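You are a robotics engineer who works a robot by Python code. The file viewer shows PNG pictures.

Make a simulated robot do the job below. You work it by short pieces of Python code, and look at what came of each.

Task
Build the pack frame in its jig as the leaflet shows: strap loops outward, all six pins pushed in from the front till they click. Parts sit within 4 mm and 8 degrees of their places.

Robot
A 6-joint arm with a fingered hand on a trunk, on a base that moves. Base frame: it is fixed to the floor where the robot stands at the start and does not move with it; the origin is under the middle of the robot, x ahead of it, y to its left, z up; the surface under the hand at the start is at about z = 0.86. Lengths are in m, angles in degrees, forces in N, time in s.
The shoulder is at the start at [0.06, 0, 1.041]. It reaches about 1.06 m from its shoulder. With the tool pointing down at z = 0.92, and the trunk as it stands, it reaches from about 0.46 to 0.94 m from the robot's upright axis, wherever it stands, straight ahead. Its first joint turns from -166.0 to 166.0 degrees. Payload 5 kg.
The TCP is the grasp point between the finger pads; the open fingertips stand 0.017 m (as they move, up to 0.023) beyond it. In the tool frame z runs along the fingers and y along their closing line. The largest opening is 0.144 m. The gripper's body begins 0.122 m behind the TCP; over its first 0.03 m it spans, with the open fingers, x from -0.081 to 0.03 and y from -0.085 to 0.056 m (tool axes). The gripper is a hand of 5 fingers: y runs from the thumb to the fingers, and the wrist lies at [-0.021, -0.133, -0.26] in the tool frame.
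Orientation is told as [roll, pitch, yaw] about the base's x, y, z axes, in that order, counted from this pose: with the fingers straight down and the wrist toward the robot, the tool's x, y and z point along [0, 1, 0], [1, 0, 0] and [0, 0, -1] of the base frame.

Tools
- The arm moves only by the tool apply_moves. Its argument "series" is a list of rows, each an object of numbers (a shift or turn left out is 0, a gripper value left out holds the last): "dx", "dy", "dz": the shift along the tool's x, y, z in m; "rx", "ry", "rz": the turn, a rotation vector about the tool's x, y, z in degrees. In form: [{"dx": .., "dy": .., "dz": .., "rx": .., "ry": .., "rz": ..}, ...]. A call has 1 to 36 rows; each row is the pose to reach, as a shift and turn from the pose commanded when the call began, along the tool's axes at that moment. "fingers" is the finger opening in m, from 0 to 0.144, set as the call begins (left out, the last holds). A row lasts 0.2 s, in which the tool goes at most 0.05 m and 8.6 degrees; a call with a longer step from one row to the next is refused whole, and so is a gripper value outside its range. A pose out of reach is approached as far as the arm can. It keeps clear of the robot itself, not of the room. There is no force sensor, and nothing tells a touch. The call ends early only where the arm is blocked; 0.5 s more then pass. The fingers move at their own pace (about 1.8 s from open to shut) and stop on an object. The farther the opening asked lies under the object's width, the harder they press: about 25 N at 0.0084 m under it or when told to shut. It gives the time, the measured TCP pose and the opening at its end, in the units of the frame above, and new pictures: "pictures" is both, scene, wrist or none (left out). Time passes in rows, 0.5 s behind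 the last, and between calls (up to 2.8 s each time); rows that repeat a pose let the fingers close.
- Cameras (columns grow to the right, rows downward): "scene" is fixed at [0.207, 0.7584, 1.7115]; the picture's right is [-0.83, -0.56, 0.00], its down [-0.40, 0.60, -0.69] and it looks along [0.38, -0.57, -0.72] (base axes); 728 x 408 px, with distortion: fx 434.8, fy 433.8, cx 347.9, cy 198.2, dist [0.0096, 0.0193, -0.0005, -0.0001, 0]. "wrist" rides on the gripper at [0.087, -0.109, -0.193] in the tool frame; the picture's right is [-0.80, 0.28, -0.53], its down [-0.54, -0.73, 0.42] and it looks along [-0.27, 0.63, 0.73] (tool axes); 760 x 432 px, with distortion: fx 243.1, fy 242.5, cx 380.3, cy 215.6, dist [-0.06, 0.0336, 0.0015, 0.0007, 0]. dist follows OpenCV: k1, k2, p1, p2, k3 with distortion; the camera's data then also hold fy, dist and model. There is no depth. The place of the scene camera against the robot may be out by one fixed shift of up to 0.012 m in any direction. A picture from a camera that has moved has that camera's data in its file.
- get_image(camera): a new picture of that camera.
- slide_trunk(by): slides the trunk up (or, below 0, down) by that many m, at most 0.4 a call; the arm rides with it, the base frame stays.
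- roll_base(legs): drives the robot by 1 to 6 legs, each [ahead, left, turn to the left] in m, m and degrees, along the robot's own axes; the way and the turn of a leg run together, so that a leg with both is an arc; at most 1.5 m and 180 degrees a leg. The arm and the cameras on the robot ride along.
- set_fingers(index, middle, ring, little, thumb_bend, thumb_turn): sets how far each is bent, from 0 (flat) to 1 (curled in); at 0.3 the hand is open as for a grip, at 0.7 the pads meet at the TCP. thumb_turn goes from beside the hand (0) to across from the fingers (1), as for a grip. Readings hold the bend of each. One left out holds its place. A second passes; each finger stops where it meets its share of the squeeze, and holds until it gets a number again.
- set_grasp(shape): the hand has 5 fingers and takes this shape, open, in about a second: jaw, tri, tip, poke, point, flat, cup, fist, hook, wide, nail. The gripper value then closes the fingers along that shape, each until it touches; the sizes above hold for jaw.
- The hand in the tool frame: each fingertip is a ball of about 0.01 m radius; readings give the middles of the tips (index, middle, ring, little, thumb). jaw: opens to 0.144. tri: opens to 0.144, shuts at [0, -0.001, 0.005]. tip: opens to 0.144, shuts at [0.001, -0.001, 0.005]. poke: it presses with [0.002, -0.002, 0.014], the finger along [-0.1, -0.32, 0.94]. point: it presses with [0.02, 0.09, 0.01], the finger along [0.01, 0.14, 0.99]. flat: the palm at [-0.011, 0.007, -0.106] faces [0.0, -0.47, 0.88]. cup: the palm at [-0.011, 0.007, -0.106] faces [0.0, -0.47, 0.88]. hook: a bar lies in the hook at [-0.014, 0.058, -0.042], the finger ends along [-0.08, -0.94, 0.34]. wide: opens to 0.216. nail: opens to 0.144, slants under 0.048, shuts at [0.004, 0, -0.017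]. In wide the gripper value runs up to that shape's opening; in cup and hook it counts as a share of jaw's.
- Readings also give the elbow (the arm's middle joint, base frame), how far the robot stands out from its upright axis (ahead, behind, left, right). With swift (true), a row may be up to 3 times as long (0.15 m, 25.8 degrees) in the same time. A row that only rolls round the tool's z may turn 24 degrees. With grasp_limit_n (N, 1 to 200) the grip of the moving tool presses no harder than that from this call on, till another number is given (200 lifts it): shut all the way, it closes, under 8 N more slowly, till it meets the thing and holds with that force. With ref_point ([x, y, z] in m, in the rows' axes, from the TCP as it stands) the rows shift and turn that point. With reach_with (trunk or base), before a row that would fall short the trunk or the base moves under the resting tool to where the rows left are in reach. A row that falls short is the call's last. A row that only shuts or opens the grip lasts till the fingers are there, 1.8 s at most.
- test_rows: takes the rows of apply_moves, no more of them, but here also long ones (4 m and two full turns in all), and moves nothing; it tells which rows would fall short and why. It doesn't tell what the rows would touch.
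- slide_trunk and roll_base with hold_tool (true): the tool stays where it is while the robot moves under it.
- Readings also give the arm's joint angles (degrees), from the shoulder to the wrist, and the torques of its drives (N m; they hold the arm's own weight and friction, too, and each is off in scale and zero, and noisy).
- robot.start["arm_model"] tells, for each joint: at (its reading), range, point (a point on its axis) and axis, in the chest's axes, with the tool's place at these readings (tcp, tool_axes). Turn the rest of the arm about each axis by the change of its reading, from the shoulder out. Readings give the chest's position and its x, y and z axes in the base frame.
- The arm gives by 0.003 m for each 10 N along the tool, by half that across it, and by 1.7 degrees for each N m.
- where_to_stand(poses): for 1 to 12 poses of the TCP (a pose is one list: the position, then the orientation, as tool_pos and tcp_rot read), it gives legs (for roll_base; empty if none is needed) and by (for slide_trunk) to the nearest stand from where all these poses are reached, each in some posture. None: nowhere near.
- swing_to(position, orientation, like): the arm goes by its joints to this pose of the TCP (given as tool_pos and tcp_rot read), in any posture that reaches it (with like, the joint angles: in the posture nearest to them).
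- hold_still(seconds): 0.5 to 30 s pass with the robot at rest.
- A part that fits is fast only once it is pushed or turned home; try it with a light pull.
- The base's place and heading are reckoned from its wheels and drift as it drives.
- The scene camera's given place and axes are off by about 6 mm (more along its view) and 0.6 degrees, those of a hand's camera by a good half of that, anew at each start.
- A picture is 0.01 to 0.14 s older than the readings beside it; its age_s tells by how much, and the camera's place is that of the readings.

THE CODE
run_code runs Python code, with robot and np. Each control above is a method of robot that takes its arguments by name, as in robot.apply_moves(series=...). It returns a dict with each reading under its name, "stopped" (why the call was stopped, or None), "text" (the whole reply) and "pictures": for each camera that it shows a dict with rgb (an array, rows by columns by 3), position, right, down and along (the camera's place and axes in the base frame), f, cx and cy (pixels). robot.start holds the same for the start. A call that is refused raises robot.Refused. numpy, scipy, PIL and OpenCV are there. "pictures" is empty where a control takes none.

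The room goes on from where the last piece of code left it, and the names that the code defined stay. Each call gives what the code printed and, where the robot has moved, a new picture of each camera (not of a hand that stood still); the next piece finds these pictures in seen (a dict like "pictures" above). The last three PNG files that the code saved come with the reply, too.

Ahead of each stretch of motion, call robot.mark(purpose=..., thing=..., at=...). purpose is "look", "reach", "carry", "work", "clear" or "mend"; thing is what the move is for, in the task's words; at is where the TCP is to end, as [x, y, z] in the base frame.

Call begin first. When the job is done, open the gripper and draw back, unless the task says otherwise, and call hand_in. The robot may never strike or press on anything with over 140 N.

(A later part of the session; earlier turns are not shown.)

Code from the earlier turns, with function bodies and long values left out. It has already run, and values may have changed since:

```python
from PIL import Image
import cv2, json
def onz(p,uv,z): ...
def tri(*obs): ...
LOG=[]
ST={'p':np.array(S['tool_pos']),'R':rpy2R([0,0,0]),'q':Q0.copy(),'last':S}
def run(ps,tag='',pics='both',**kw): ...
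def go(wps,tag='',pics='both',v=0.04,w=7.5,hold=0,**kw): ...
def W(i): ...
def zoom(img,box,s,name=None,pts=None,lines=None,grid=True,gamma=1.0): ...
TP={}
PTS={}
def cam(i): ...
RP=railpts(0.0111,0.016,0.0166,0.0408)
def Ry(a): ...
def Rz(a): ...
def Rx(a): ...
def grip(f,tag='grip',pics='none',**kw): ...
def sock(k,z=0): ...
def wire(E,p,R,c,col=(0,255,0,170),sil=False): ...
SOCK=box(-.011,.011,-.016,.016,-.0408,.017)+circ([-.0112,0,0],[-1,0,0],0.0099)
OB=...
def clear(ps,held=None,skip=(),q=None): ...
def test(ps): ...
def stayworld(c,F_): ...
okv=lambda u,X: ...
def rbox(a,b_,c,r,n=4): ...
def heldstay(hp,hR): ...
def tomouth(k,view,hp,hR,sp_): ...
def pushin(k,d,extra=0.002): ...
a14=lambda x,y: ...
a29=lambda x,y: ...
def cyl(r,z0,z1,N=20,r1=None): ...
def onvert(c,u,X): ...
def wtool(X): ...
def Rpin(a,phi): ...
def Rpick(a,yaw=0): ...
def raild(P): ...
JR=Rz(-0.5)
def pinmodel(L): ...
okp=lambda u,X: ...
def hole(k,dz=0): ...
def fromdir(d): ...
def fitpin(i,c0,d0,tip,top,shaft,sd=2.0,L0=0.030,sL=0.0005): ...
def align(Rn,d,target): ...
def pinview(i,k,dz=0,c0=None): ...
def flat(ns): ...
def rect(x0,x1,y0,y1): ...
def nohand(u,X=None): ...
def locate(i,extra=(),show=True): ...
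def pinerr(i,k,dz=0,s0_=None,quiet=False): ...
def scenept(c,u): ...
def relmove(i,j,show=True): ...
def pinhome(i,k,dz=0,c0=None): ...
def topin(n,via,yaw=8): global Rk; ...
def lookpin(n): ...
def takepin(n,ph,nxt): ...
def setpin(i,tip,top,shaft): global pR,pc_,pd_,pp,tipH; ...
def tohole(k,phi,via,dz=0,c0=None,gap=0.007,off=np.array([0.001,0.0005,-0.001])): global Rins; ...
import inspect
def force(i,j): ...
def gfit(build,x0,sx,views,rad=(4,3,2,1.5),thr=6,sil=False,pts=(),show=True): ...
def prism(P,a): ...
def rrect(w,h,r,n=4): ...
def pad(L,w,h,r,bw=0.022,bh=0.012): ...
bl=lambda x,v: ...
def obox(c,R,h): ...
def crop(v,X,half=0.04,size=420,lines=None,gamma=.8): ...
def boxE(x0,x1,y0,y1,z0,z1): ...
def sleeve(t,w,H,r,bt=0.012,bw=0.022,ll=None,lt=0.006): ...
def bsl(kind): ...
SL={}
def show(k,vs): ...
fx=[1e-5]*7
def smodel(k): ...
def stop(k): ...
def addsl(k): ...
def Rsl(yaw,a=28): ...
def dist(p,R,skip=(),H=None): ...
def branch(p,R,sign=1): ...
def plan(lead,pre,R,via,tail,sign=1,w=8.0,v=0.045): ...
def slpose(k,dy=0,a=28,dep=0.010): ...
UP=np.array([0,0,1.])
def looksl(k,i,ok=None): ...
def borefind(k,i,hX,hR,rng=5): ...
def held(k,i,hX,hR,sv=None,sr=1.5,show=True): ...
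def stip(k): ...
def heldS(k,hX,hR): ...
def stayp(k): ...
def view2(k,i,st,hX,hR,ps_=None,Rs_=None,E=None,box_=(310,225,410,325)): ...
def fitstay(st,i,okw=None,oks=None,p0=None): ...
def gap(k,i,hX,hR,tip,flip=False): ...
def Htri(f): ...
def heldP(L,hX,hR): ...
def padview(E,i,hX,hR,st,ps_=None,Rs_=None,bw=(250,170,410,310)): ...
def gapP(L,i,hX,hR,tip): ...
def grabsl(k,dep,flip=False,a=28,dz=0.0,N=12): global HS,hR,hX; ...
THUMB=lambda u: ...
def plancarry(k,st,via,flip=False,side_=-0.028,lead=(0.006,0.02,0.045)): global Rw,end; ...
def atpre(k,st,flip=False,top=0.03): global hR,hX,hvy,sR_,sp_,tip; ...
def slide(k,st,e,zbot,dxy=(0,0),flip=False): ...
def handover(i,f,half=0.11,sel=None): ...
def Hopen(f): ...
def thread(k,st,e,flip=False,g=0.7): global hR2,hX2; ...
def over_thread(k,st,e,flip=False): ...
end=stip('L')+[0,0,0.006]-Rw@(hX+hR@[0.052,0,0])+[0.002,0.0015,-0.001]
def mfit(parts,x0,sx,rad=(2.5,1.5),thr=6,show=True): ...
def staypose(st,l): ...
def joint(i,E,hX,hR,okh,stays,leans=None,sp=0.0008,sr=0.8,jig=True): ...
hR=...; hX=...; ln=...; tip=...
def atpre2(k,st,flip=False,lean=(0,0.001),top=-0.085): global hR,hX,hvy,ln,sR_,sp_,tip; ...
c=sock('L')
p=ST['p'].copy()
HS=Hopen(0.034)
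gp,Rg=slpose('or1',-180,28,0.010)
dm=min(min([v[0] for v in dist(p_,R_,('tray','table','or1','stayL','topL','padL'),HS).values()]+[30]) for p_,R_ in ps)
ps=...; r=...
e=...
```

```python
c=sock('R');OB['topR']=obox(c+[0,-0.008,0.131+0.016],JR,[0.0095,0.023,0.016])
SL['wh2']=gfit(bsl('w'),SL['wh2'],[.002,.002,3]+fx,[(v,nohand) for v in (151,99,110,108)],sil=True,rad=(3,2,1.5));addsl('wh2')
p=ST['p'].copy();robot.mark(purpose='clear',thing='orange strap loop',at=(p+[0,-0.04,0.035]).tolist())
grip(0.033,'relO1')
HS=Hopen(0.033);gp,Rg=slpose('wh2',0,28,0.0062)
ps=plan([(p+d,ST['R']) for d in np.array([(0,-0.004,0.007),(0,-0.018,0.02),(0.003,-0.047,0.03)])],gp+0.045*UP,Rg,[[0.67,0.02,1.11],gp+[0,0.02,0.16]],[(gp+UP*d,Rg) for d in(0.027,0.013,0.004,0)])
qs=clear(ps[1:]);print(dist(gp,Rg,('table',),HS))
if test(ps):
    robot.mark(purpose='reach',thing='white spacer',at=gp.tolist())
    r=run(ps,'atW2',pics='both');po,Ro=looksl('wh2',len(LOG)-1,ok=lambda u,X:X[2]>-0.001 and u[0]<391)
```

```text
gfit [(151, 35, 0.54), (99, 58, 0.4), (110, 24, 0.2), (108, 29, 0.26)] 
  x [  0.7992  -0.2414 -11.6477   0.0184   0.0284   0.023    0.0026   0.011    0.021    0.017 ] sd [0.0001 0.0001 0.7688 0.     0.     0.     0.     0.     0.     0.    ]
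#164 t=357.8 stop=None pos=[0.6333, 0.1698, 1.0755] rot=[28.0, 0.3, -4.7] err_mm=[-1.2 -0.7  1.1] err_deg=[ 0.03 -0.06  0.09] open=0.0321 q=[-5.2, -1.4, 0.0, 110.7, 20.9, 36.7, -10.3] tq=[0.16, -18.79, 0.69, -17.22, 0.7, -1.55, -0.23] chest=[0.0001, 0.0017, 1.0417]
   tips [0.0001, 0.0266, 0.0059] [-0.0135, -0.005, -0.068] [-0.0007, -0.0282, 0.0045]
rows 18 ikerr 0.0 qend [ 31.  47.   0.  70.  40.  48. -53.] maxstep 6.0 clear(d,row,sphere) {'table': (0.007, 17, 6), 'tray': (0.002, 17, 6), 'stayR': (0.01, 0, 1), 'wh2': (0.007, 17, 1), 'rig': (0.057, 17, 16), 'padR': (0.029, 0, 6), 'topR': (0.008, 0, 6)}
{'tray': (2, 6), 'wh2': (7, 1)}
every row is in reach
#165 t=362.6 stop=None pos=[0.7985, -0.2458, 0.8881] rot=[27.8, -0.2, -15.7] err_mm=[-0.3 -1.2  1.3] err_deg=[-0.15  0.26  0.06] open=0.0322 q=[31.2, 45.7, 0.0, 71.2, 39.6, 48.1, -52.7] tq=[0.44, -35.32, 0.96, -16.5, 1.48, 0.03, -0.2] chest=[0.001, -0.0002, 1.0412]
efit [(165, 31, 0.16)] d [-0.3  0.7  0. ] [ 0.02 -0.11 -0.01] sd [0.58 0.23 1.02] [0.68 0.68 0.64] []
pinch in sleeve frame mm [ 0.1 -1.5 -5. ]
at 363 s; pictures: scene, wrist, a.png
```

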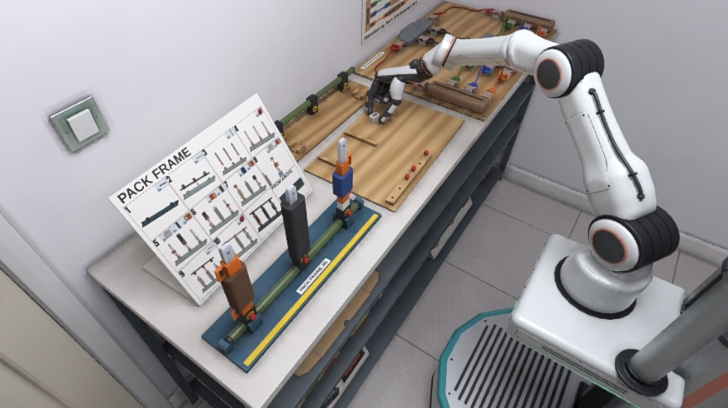

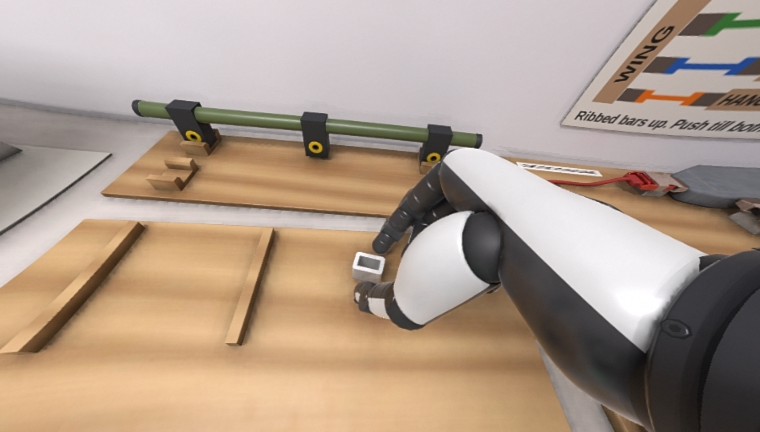

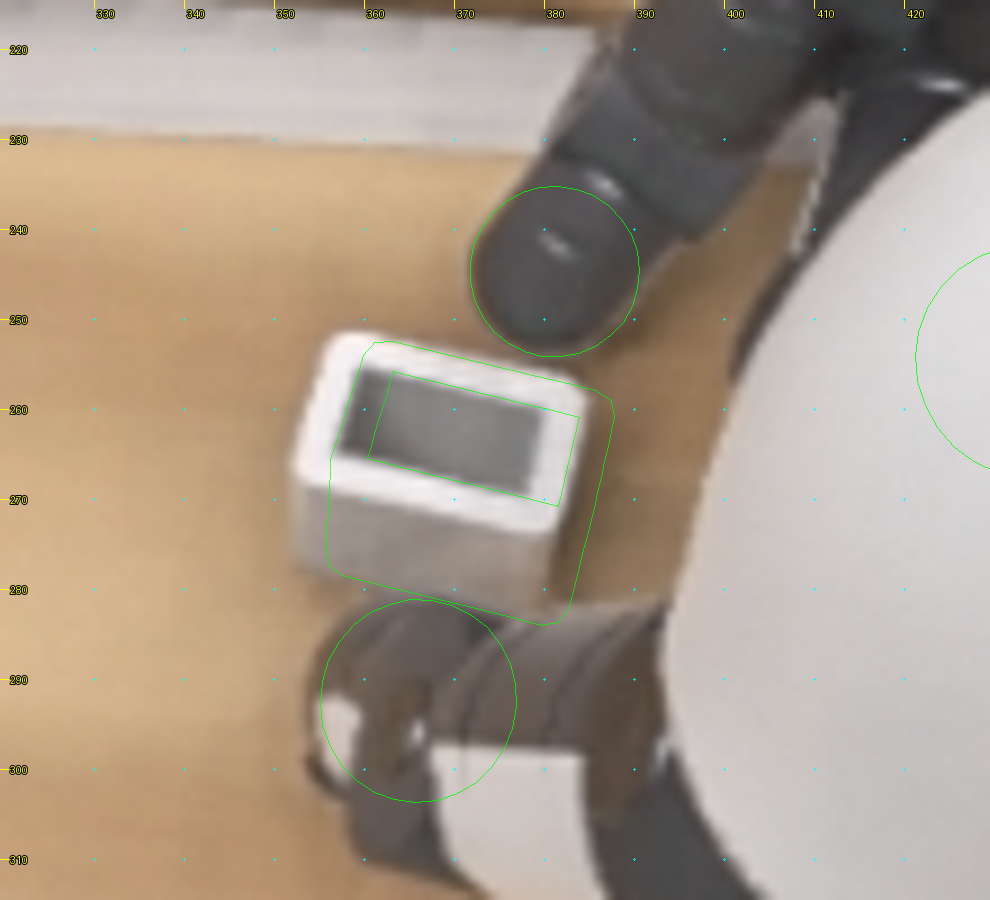

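```python
go([(ST['p']+[0.001,0.0045,-0.0007],None,0.005)],'atW2b',pics='none')
hvy=261;grabsl('wh2',0.006,False,28)
r=LOG[-1]['r'];Image.open('a.png').save('b.png')
d_=np.linalg.norm(np.array(r['fingertips'][0])-r['fingertips'][4]);print(d_)
if 0.031<d_<0.040:
    ps=plancarry('wh2','R',[ST['p']+[-0.01,0.01,0.24],[0.66,0.0,1.19]],False,lead=(0.003,0.012,0.035))
    if ps:
        robot.mark(purpose='carry',thing='white spacer',at=end.tolist())
        r=run(ps,'preW2',pics='both');e=atpre2('wh2','R',False,(0.002,0.001),-0.07)
```

```text
#166 t=363.3 stop=None pos=[0.7982, -0.2408, 0.8867] rot=[27.8, -0.2, -15.7] err_mm=[-1.6 -0.7  0.6] err_deg=[-0.15  0.26  0.06] open=0.0322 q=[30.8, 45.4, 0.0, 71.9, 39.9, 47.5, -52.5] tq=[-0.07, -34.93, 0.71, -16.05, 1.69, -0.03, -0.27] chest=[0.001, -0.0002, 1.0412]
#167 t=365.4 stop=None pos=[0.7982, -0.2409, 0.8868] rot=[27.8, -0.2, -15.7] err_mm=[-1.6 -0.8  0.7] err_deg=[-0.15  0.26  0.06] open=0.0128 q=[30.8, 45.4, 0.0, 71.9, 40.0, 47.5, -52.6] tq=[-0.39, -34.85, 0.45, -16.33, 1.52, 0.04, -0.27] chest=[0.001, -0.0002, 1.0412]
[0.0007, 0.0161, 0.0056] [0.0, -0.0178, 0.0037]
efit [(167, 42, 0.21)] d [ 0.  -0.1 -0.3] [-0.56  0.65 -0.33] sd [0.28 0.35 0.57] [1.25 1.21 1.13] []
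shift [-0.5  0. ] pinch in sleeve mm [ 0.2 -0.4 -6.2] tilt vs nominal [ 0.6 -0.7  0. ]
0.033960418136412866
rows 18 ikerr 0.0 qend [ -2.  -3.   0. 100.  11.  52.  -9.] maxstep 5.0 clear(d,row,sphere) {'table': (-0.0, 0, 29), 'tray': (-0.006, 0, 29), 'stayR': (0.005, 17, 29), 'topR': (0.057, 16, 29)}
every row is in reach
#168 t=370.0 stop=None pos=[0.6316, 0.1409, 1.1659] rot=[27.4, 0.3, -4.7] err_mm=[-2.4 -1.1  0.3] err_deg=[ 0.04  0.06 -0.05] open=0.0128 q=[-1.8, -3.7, 0.0, 100.4, 11.6, 51.8, -9.8] tq=[0.08, -18.55, 0.59, -17.01, 1.01, -1.65, -0.22] chest=[0.0012, 0.0005, 1.0411]
efit [(168, 40, 0.21)] d [ 0.2  0.  -0.1] [-0.58  0.22 -0.06] sd [0.3  0.35 0.56] [1.28 1.38 1.14] []
shift [0.25 0.  ] pinch in sleeve mm [-0.  -0.3 -6.4] tilt vs nominal [ 0.8 -1.2 -0.2]
mfit [(168, 42, 0.22), ('S168', 10, 0.12), (168, 211, 0.15), (168, 6, 0.1), ('S168', 10, 0.19)] 
  x/sx [-0.2  0.2 -0.8 -0.5 -0.   0.4  0.1  0.   0.1 -0.2  0.3 -0.  -0.1 -0.2]
  leans mm {'R': [1.7, 0.8]}
bore-tip mm [ -2.6 -29.6   7.6] turn [ 0.4 -0.8 -0.3]
at 370 s; pictures: scene, wrist, b.png, a.png
```

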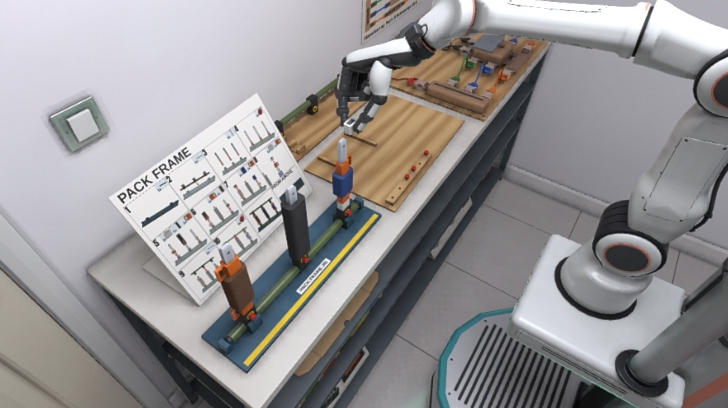

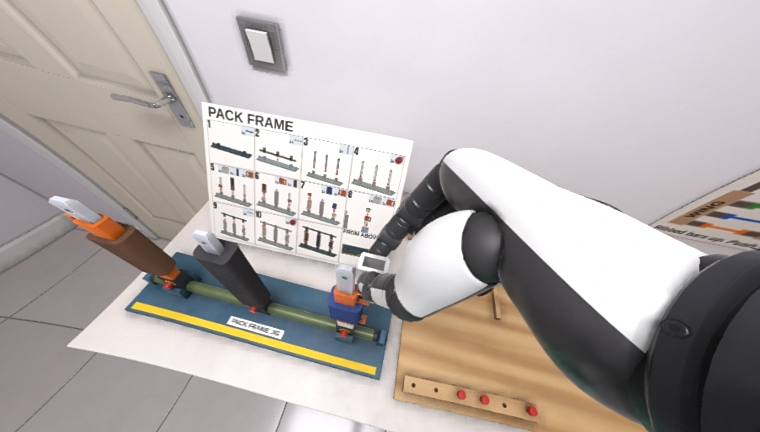

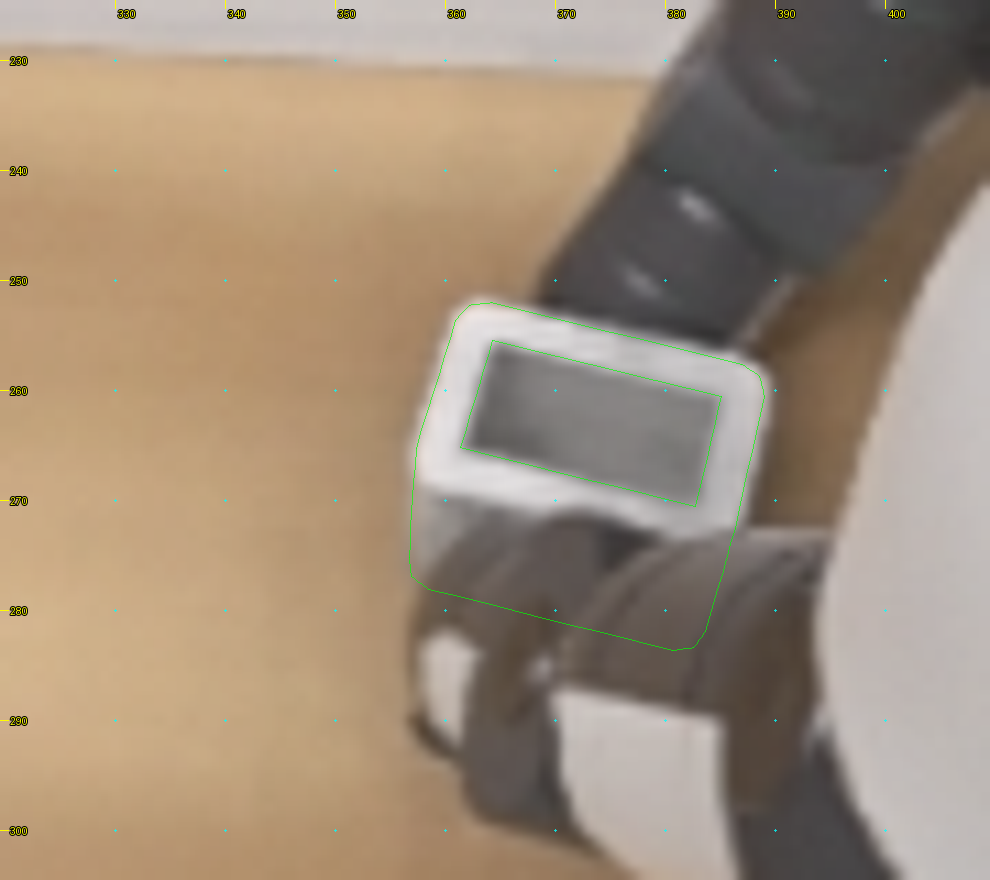

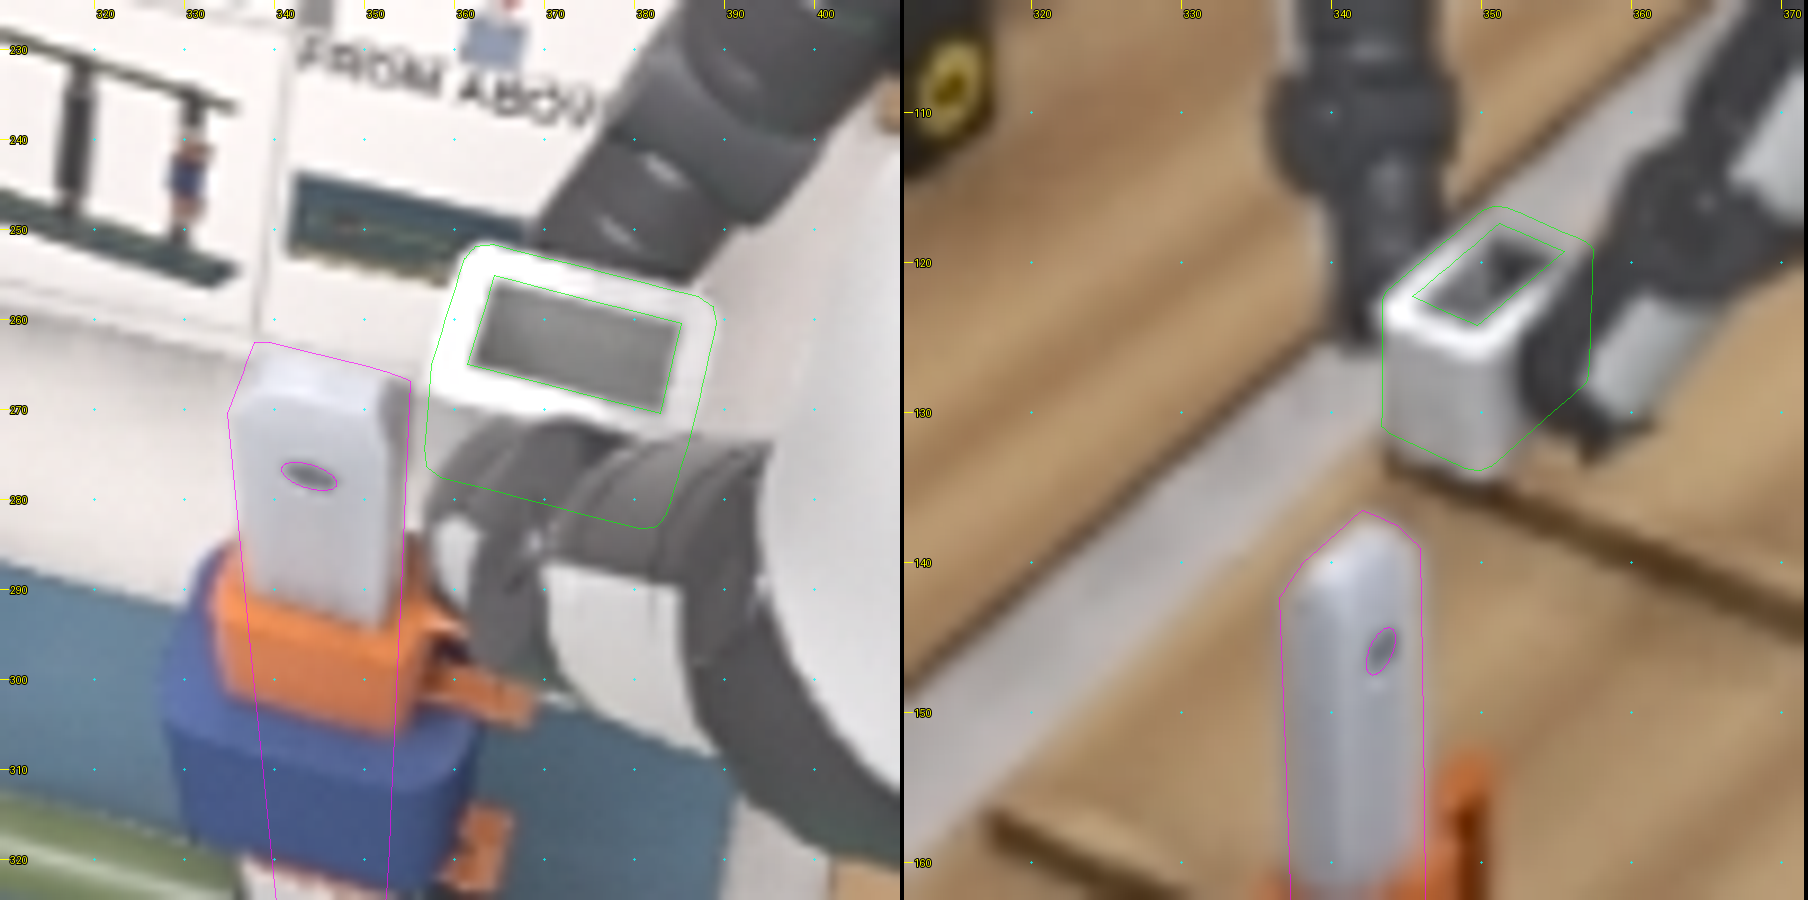

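```python
_TP=TP[168]
okS=lambda u,X:-0.114<X[0]<-0.088
_,_,ln3=joint(168,smodel('wh2'),hX,hR,(lambda u,X:not THUMB(u),lambda u,X:X[2]>-0.001 or X[1]>0.008),{'R':(lambda u,X:X[0]<-0.07 and u[0]<353 and u[1]>hvy+12,lambda u,X:-0.114<X[0]<-0.07),'M':(lambda u,X:X[0]<-0.088,okS),'L':(lambda u,X:X[0]<-0.088,okS)},{'R':(0.002,0.001),'M':(-0.001,0),'L':(-0.001,0.0005)})
TP[168]=_TP
e=over_thread('wh2','R',e)
if e is not None:
    Image.open('a.png').save('b.png')
    tgt=np.mean([ln3['L'],ln3['M']],axis=0);dxy=(tgt-ln['R'])*[0.8,0.3]-0.7*(JR@e)[:2];print(dxy)
    e=slide('wh2','R',e,0.9336+0.146,dxy)
```

```text
mfit [(168, 42, 0.22), ('S168', 11, 0.15), (168, 207, 0.16), (168, 6, 0.12), ('S168', 10, 0.24), (168, 17, 0.34), ('S168', 5, 0.39), (168, 31, 0.17), ('S168', 5, 0.15)] 
  x/sx [-0.2  0.1 -0.5 -0.3 -0.1  0.4 -0.   0.   0.1 -0.1  0.2 -0.  -0.1 -0.3 -0.   0.5 -0.1 -0.8]
  leans mm {'R': [1.8, 0.8], 'M': [-1.0, 0.3], 'L': [-1.3, -0.1]}
#169 t=371.3 stop=None pos=[0.6359, 0.1704, 1.1609] rot=[27.4, 0.2, -4.6] err_mm=[-1.  -1.2  1. ] err_deg=[ 0.03 -0.04  0.05] open=0.0128 q=[-5.6, -2.8, 0.0, 100.0, 9.4, 49.3, -4.4] tq=[0.52, -19.26, 0.02, -17.88, 0.84, -1.85, -0.28] chest=[0.0012, 0.0006, 1.0412]
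bore-tip mm [ 1.3 -0.6  1.8] turn [ 0.4 -0.7 -0.3]
#170 t=372.8 stop=None pos=[0.6346, 0.1712, 1.1418] rot=[27.4, 0.2, -4.6] err_mm=[-1.4 -0.8  0.7] err_deg=[ 0.03 -0.04  0.05] open=0.0128 q=[-5.7, -2.9, 0.0, 102.7, 11.3, 46.4, -4.9] tq=[-0.54, -18.3, 0.77, -17.51, 0.75, -1.8, -0.19] chest=[0.0012, 0.0006, 1.0412]
F [ 0.9  1.2 -1.8]
efit [(170, 39, 0.2)] d [ 0.1 -0.1 -0.1] [-0.24  0.23 -0.31] sd [0.29 0.35 0.57] [1.25 1.16 1.15] []
shift [0. 0.] pinch in sleeve mm [-0.  -0.5 -6.5] tilt vs nominal [ 1.3 -1.9 -0.1]
bore-tip mm [ -0.1   0.7 -16.5] turn [ 0.6 -1.2 -0.2]
[-0.0022 -0.0007]
rows 5 ikerr 0.0 qend [ -6.  -2.   0. 108.  16.  40.  -7.] maxstep 3.0 clear(d,row,sphere) {'padR': (0.033, 4, 6), 'topR': (0.004, 4, 6)}
every row is in reach
#171 t=374.1 stop=None pos=[0.6323, 0.1706, 1.0989] rot=[27.4, 0.2, -4.6] err_mm=[-1.5 -0.7  0.4] err_deg=[ 0.03 -0.04  0.05] open=0.0128 q=[-5.7, -2.2, 0.0, 108.1, 16.4, 40.0, -7.4] tq=[-0.73, -18.72, 0.32, -17.74, 0.84, -1.71, -0.22] chest=[0.0012, 0.0006, 1.0412]
bore-tip mm [-0.4  1.   0. ] turn [ 0.4 -0.8 -0.3]
at 374 s; pictures: scene, wrist, b.png, a.png
```

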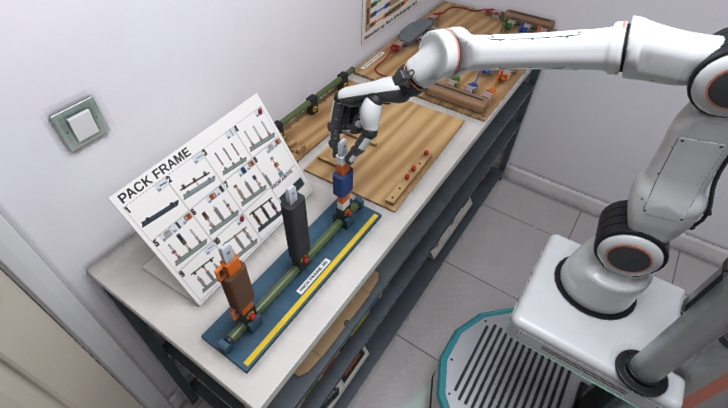

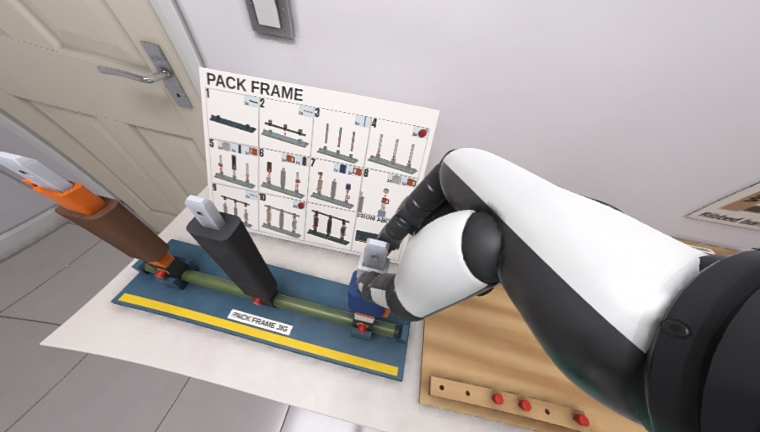

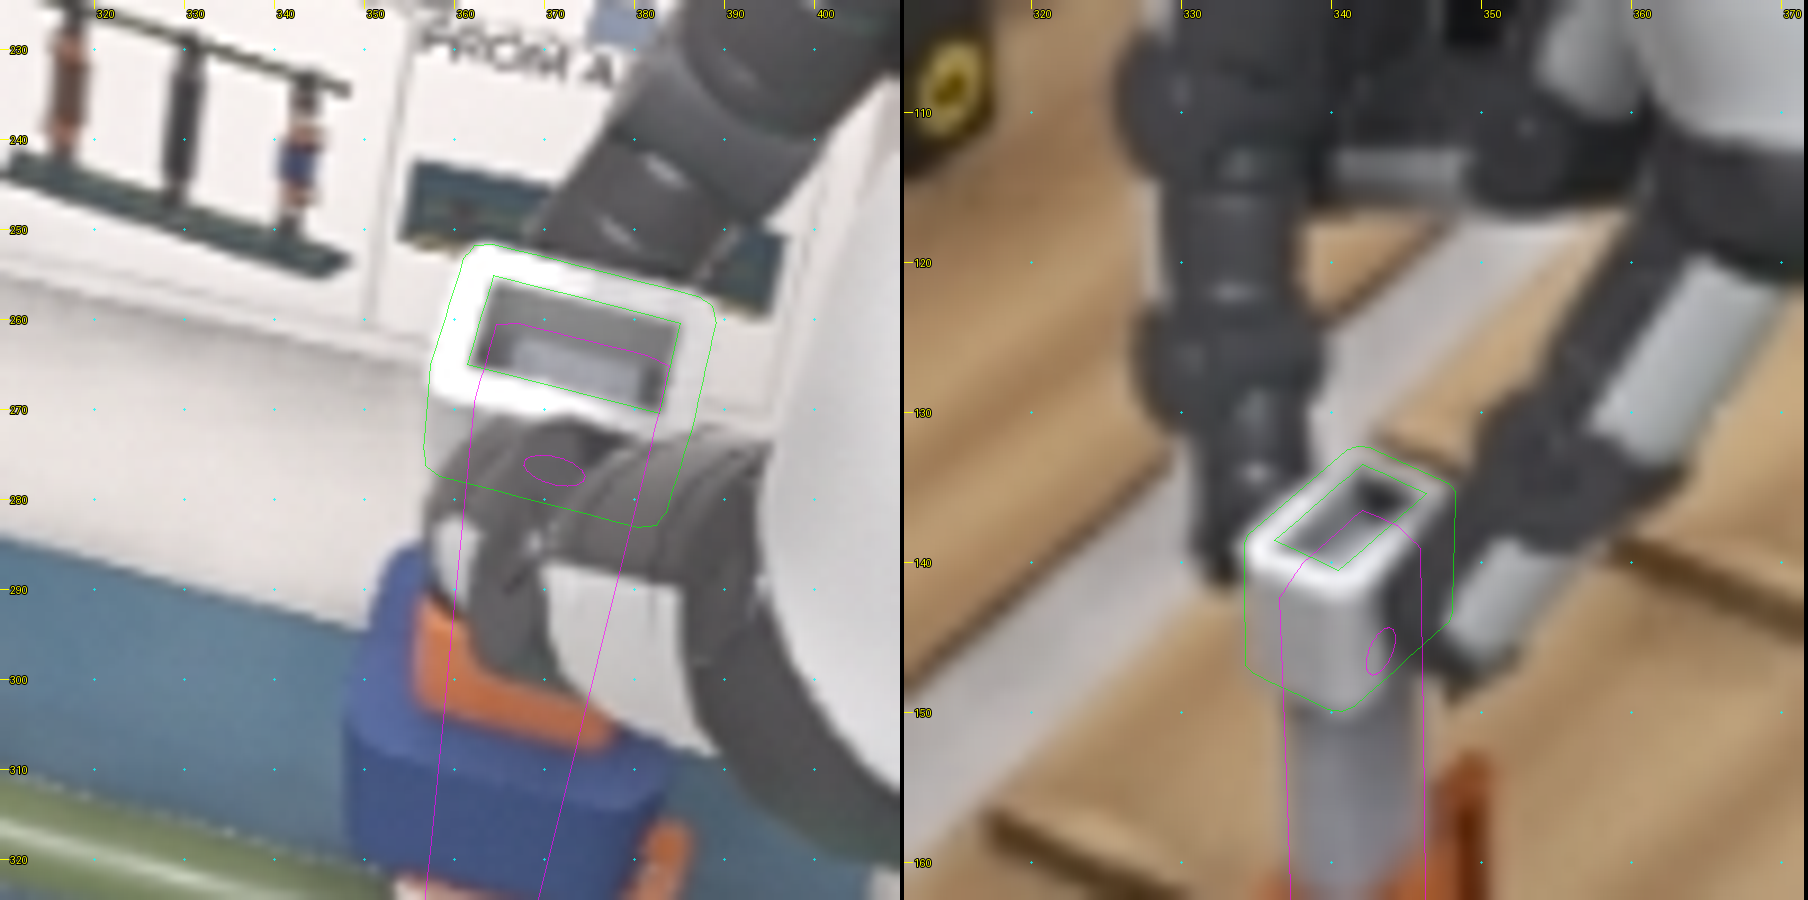

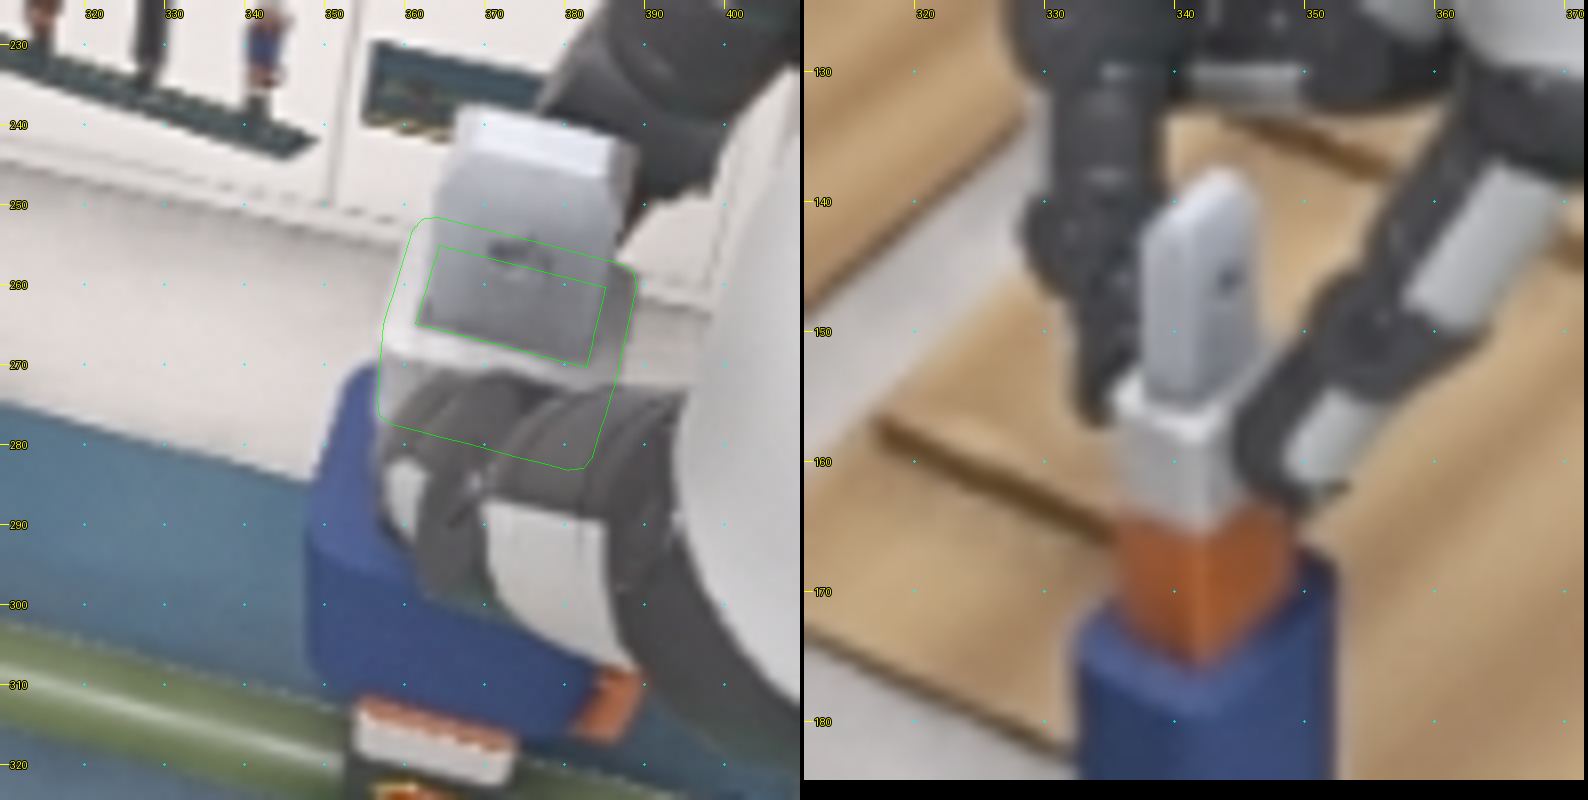

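```python
print(np.unique(np.round([e[0] for e in SOCK],4),axis=0)[:12]);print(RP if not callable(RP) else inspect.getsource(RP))
print({k:np.round(v,4) for k,v in PTS.items() if k[0]=='r'})
for i in (4,6,7,9,10,11,12):print(i,LOG[i]['tag'],LOG[i]['r']['tool_pos'],LOG[i]['r']['tcp_rot'],LOG[i]['r']['opening'],LOG[i]['r']['joint torques'])
zoom(W(165)['rgb'],(120,80,520,220),4.5,'a.png',gamma=.7)
zoom(W(158)['rgb'],(100,100,420,240),5.5,'b.png',gamma=.7)
zoom(W(151)['rgb'],(0,70,380,260),4.5,'c.png',gamma=.7)
```

```text
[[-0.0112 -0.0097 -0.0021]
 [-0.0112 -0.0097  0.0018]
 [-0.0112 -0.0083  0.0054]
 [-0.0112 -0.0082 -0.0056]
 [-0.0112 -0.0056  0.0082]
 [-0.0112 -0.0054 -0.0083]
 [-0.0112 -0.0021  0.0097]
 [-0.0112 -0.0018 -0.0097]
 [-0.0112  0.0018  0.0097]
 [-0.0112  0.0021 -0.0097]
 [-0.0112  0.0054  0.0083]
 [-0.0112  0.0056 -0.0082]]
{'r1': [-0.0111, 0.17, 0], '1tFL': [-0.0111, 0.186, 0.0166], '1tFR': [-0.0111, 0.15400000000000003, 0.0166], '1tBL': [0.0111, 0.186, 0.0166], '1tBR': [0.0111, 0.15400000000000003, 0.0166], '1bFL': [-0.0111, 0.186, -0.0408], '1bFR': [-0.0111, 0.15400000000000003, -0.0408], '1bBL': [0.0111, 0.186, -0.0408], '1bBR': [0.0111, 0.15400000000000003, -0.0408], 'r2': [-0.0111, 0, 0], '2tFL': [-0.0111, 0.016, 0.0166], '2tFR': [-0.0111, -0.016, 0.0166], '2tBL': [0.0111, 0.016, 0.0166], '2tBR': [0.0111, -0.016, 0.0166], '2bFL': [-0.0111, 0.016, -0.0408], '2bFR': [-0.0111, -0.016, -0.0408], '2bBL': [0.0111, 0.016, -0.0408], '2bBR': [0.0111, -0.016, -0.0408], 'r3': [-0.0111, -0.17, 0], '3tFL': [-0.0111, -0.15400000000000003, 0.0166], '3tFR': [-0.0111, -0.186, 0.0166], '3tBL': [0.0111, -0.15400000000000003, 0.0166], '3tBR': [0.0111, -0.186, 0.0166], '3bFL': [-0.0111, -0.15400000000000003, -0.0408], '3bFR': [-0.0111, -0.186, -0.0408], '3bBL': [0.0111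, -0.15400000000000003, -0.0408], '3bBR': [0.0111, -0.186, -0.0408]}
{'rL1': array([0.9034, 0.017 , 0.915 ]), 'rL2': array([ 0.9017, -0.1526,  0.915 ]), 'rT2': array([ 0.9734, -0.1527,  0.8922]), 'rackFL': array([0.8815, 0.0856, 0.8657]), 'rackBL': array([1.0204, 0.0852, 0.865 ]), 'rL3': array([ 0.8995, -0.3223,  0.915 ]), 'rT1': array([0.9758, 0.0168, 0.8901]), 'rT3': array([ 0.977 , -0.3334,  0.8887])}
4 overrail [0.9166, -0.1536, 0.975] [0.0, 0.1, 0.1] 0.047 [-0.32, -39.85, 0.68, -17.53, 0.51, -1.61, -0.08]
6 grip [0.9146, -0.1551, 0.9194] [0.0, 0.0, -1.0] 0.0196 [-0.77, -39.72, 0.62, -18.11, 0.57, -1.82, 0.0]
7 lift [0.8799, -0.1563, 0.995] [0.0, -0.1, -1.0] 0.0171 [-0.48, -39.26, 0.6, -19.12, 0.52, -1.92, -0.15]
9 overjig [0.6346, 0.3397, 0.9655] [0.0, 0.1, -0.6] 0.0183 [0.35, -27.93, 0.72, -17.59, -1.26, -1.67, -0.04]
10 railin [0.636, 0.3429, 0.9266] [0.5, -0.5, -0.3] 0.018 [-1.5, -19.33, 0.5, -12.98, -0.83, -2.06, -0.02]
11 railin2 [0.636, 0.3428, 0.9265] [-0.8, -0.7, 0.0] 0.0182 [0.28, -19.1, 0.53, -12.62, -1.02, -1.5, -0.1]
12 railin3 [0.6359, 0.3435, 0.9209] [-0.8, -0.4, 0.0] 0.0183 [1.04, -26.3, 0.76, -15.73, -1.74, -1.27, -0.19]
at 374 s; pictures: a.png, b.png, c.png
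```

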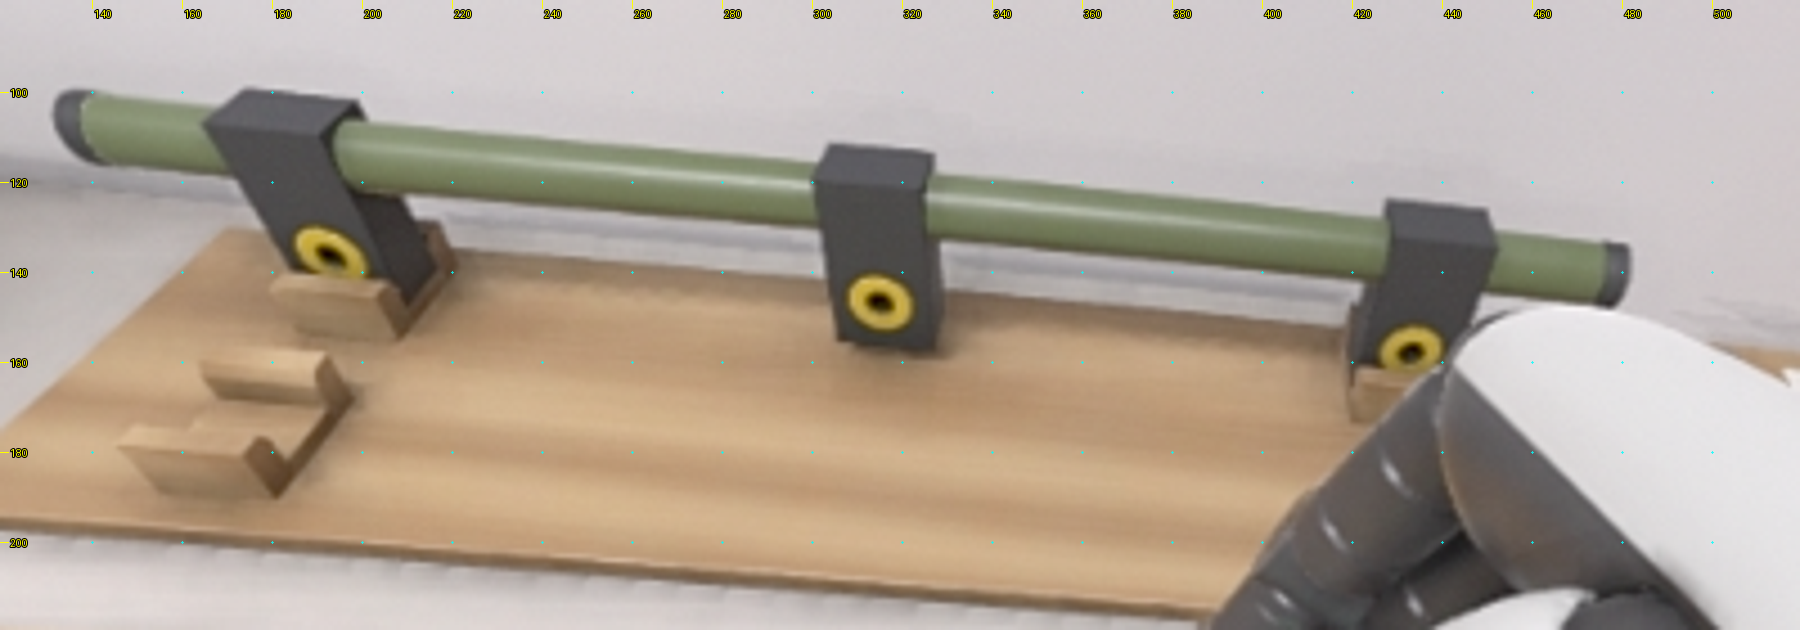

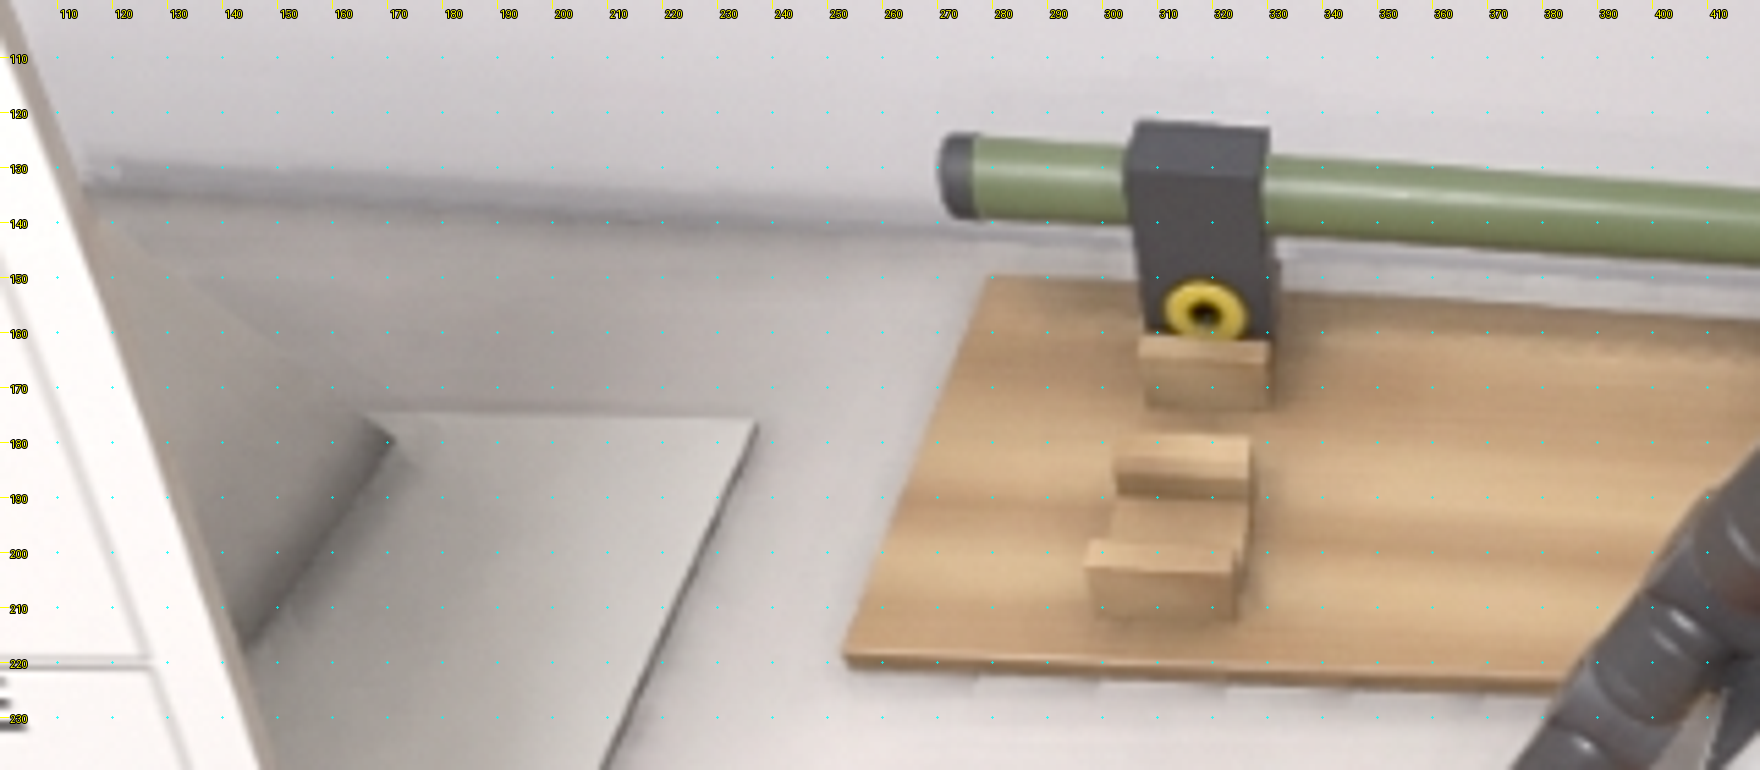

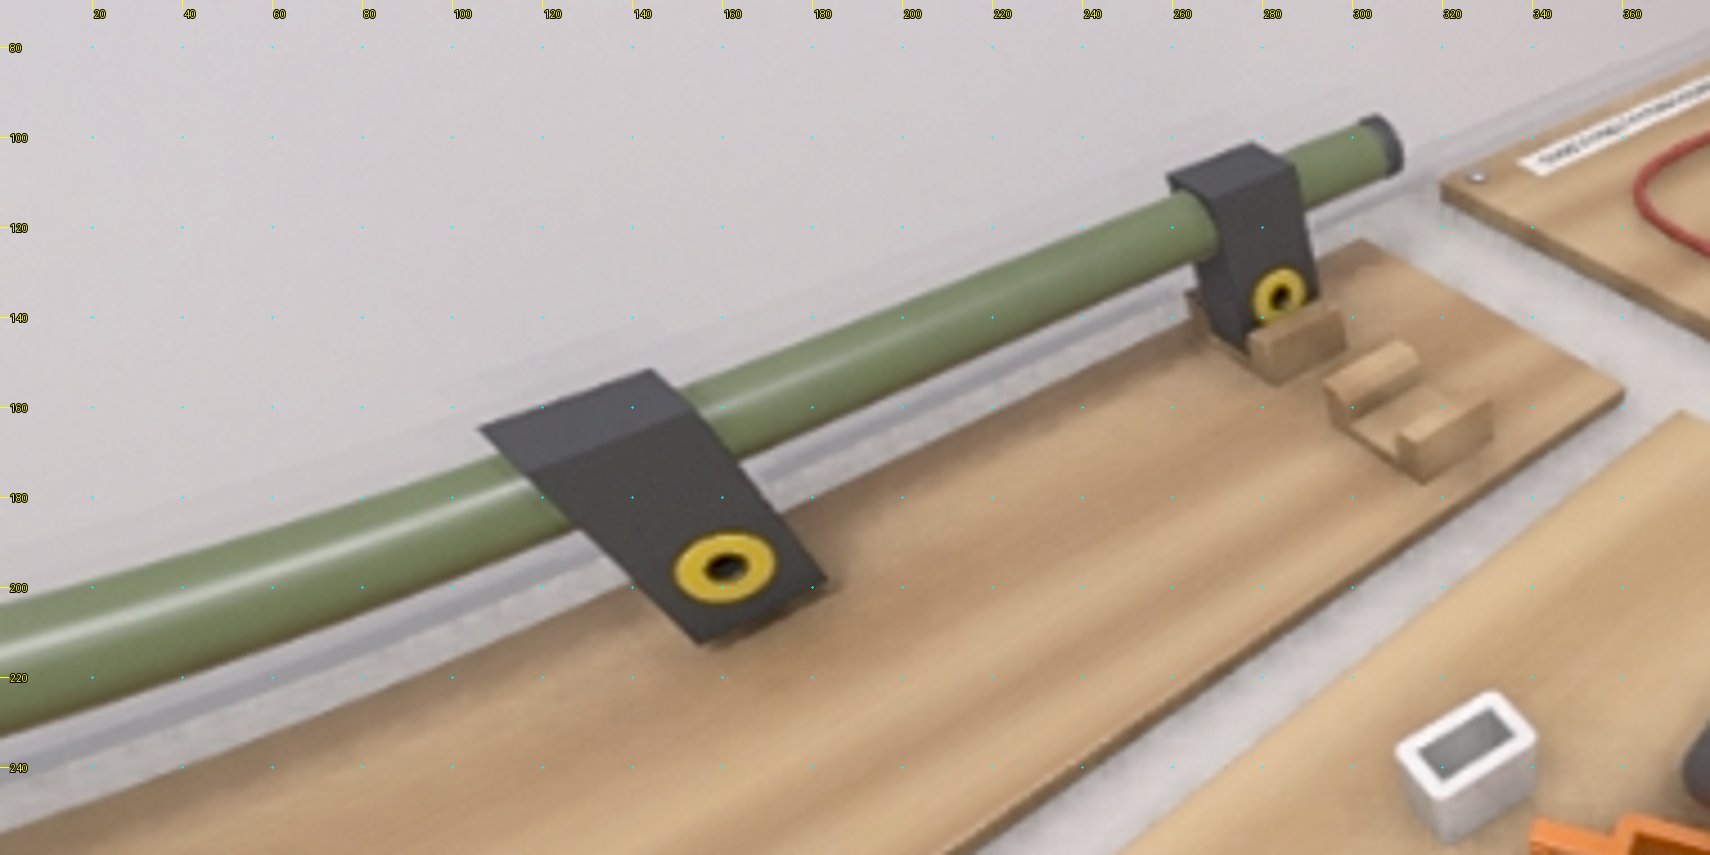

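```python
def corner(i,uv,w=4):
    g=cv2.cvtColor(W(i)['rgb'],cv2.COLOR_RGB2GRAY);c=cv2.cornerSubPix(g,np.float32([[uv]]),(w,w),(-1,-1),(3,30,0.01));return tuple(c[0,0])
print('poster',tri(*[(cam(i),uv) for i,uv in((158,(652,133)),(165,(561,125)),(144,(584,143)),(151,(342,62)),(99,(204,80)))]))
print('switch',tri((cam(101),(420,78)),(cam(121),(259,47)),(cam(113),(0,0))) if 0 else tri((cam(101),(419,79)),(cam(121),(258,48)),(cam(138),(273,328)),(cam('S'),(82,125))))
print('table back',onz(cam(158),(200,139),0.861),onz(cam(151),(100,213),0.861))
RT=np.diag([1,-1,-1.])
def topblock(y): return [(RT@a+[0,y,0],RT@b_+[0,y,0],[RT@n for n in ns]) for a,b_,ns in SOCK]
def tube(y0,y1,zc,r=0.01,n=24):
    return [(np.array([r*np.cos(t),y0,zc+r*np.sin(t)]),np.array([r*np.cos(t),y1,zc+r*np.sin(t)]),[np.array([np.cos(t+d),0,np.sin(t+d)]) for d in(-np.pi/n,np.pi/n)]) for t in np.arange(n)*2*np.pi/n]
def railE(zc=0.029,r=0.01): return sum([topblock(y) for y in(-0.17,0,0.17)],[])+tube(0.026,0.144,zc,r)+tube(-0.144,-0.026,zc,r)+tube(0.196,0.22,zc,r)+tube(-0.22,-0.196,zc,r)
okr=lambda u,X:nohand(u) and (X[2]>-0.004 or abs(X[1])<0.03)
br=lambda x,v:(railE(x[6],x[7]),x[:3],Rz(x[3])@Ry(x[4])@Rx(x[5]))
xr=gfit(br,[0.9855,-0.153,0.891,-0.6,0,0,0.029,0.01],[.003,.003,.003,1,1,.3,.002,.001],[(v,okr) for v in(165,158,151,144,99,108,110,118)],sil=True,rad=(3,2,1.5))
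ims=[zoom(W(165)['rgb'],(120,80,520,220),4.5,gamma=.7,lines=wire(*br(xr,0),cam(165),sil=True))];ims[0].save('a.png')
```

```text
poster (array([ 1.0473, -0.5347,  0.9279]), [array([-0.5, -0.1]), array([-0.6, -0.9]), array([-0.8,  0.2]), array([1.2, 0.6]), array([ 0.2, -0.7])])
switch (array([1.042 , 0.4813, 1.1918]), [array([-1. ,  1.8]), array([2. , 1.1]), array([2.3, 0. ]), array([-0.5, -0.3])])
table back [1.0452 0.2191 0.861 ] [ 1.0331 -0.1017  0.861 ]
gfit [(165, 241, 0.2), (158, 194, 0.43), (151, 307, 0.07), (144, 186, 0.27), (99, 175, 0.21), (108, 85, 0.19), (110, 211, 0.51), (118, 203, 0.32)] 
  x [ 0.9867 -0.1545  0.89   -0.2857  0.7967  0.1561  0.0287  0.0097] sd [0.0001 0.     0.0001 0.0356 0.2008 0.0252 0.0001 0.    ]
at 374 s; pictures: a.png
```

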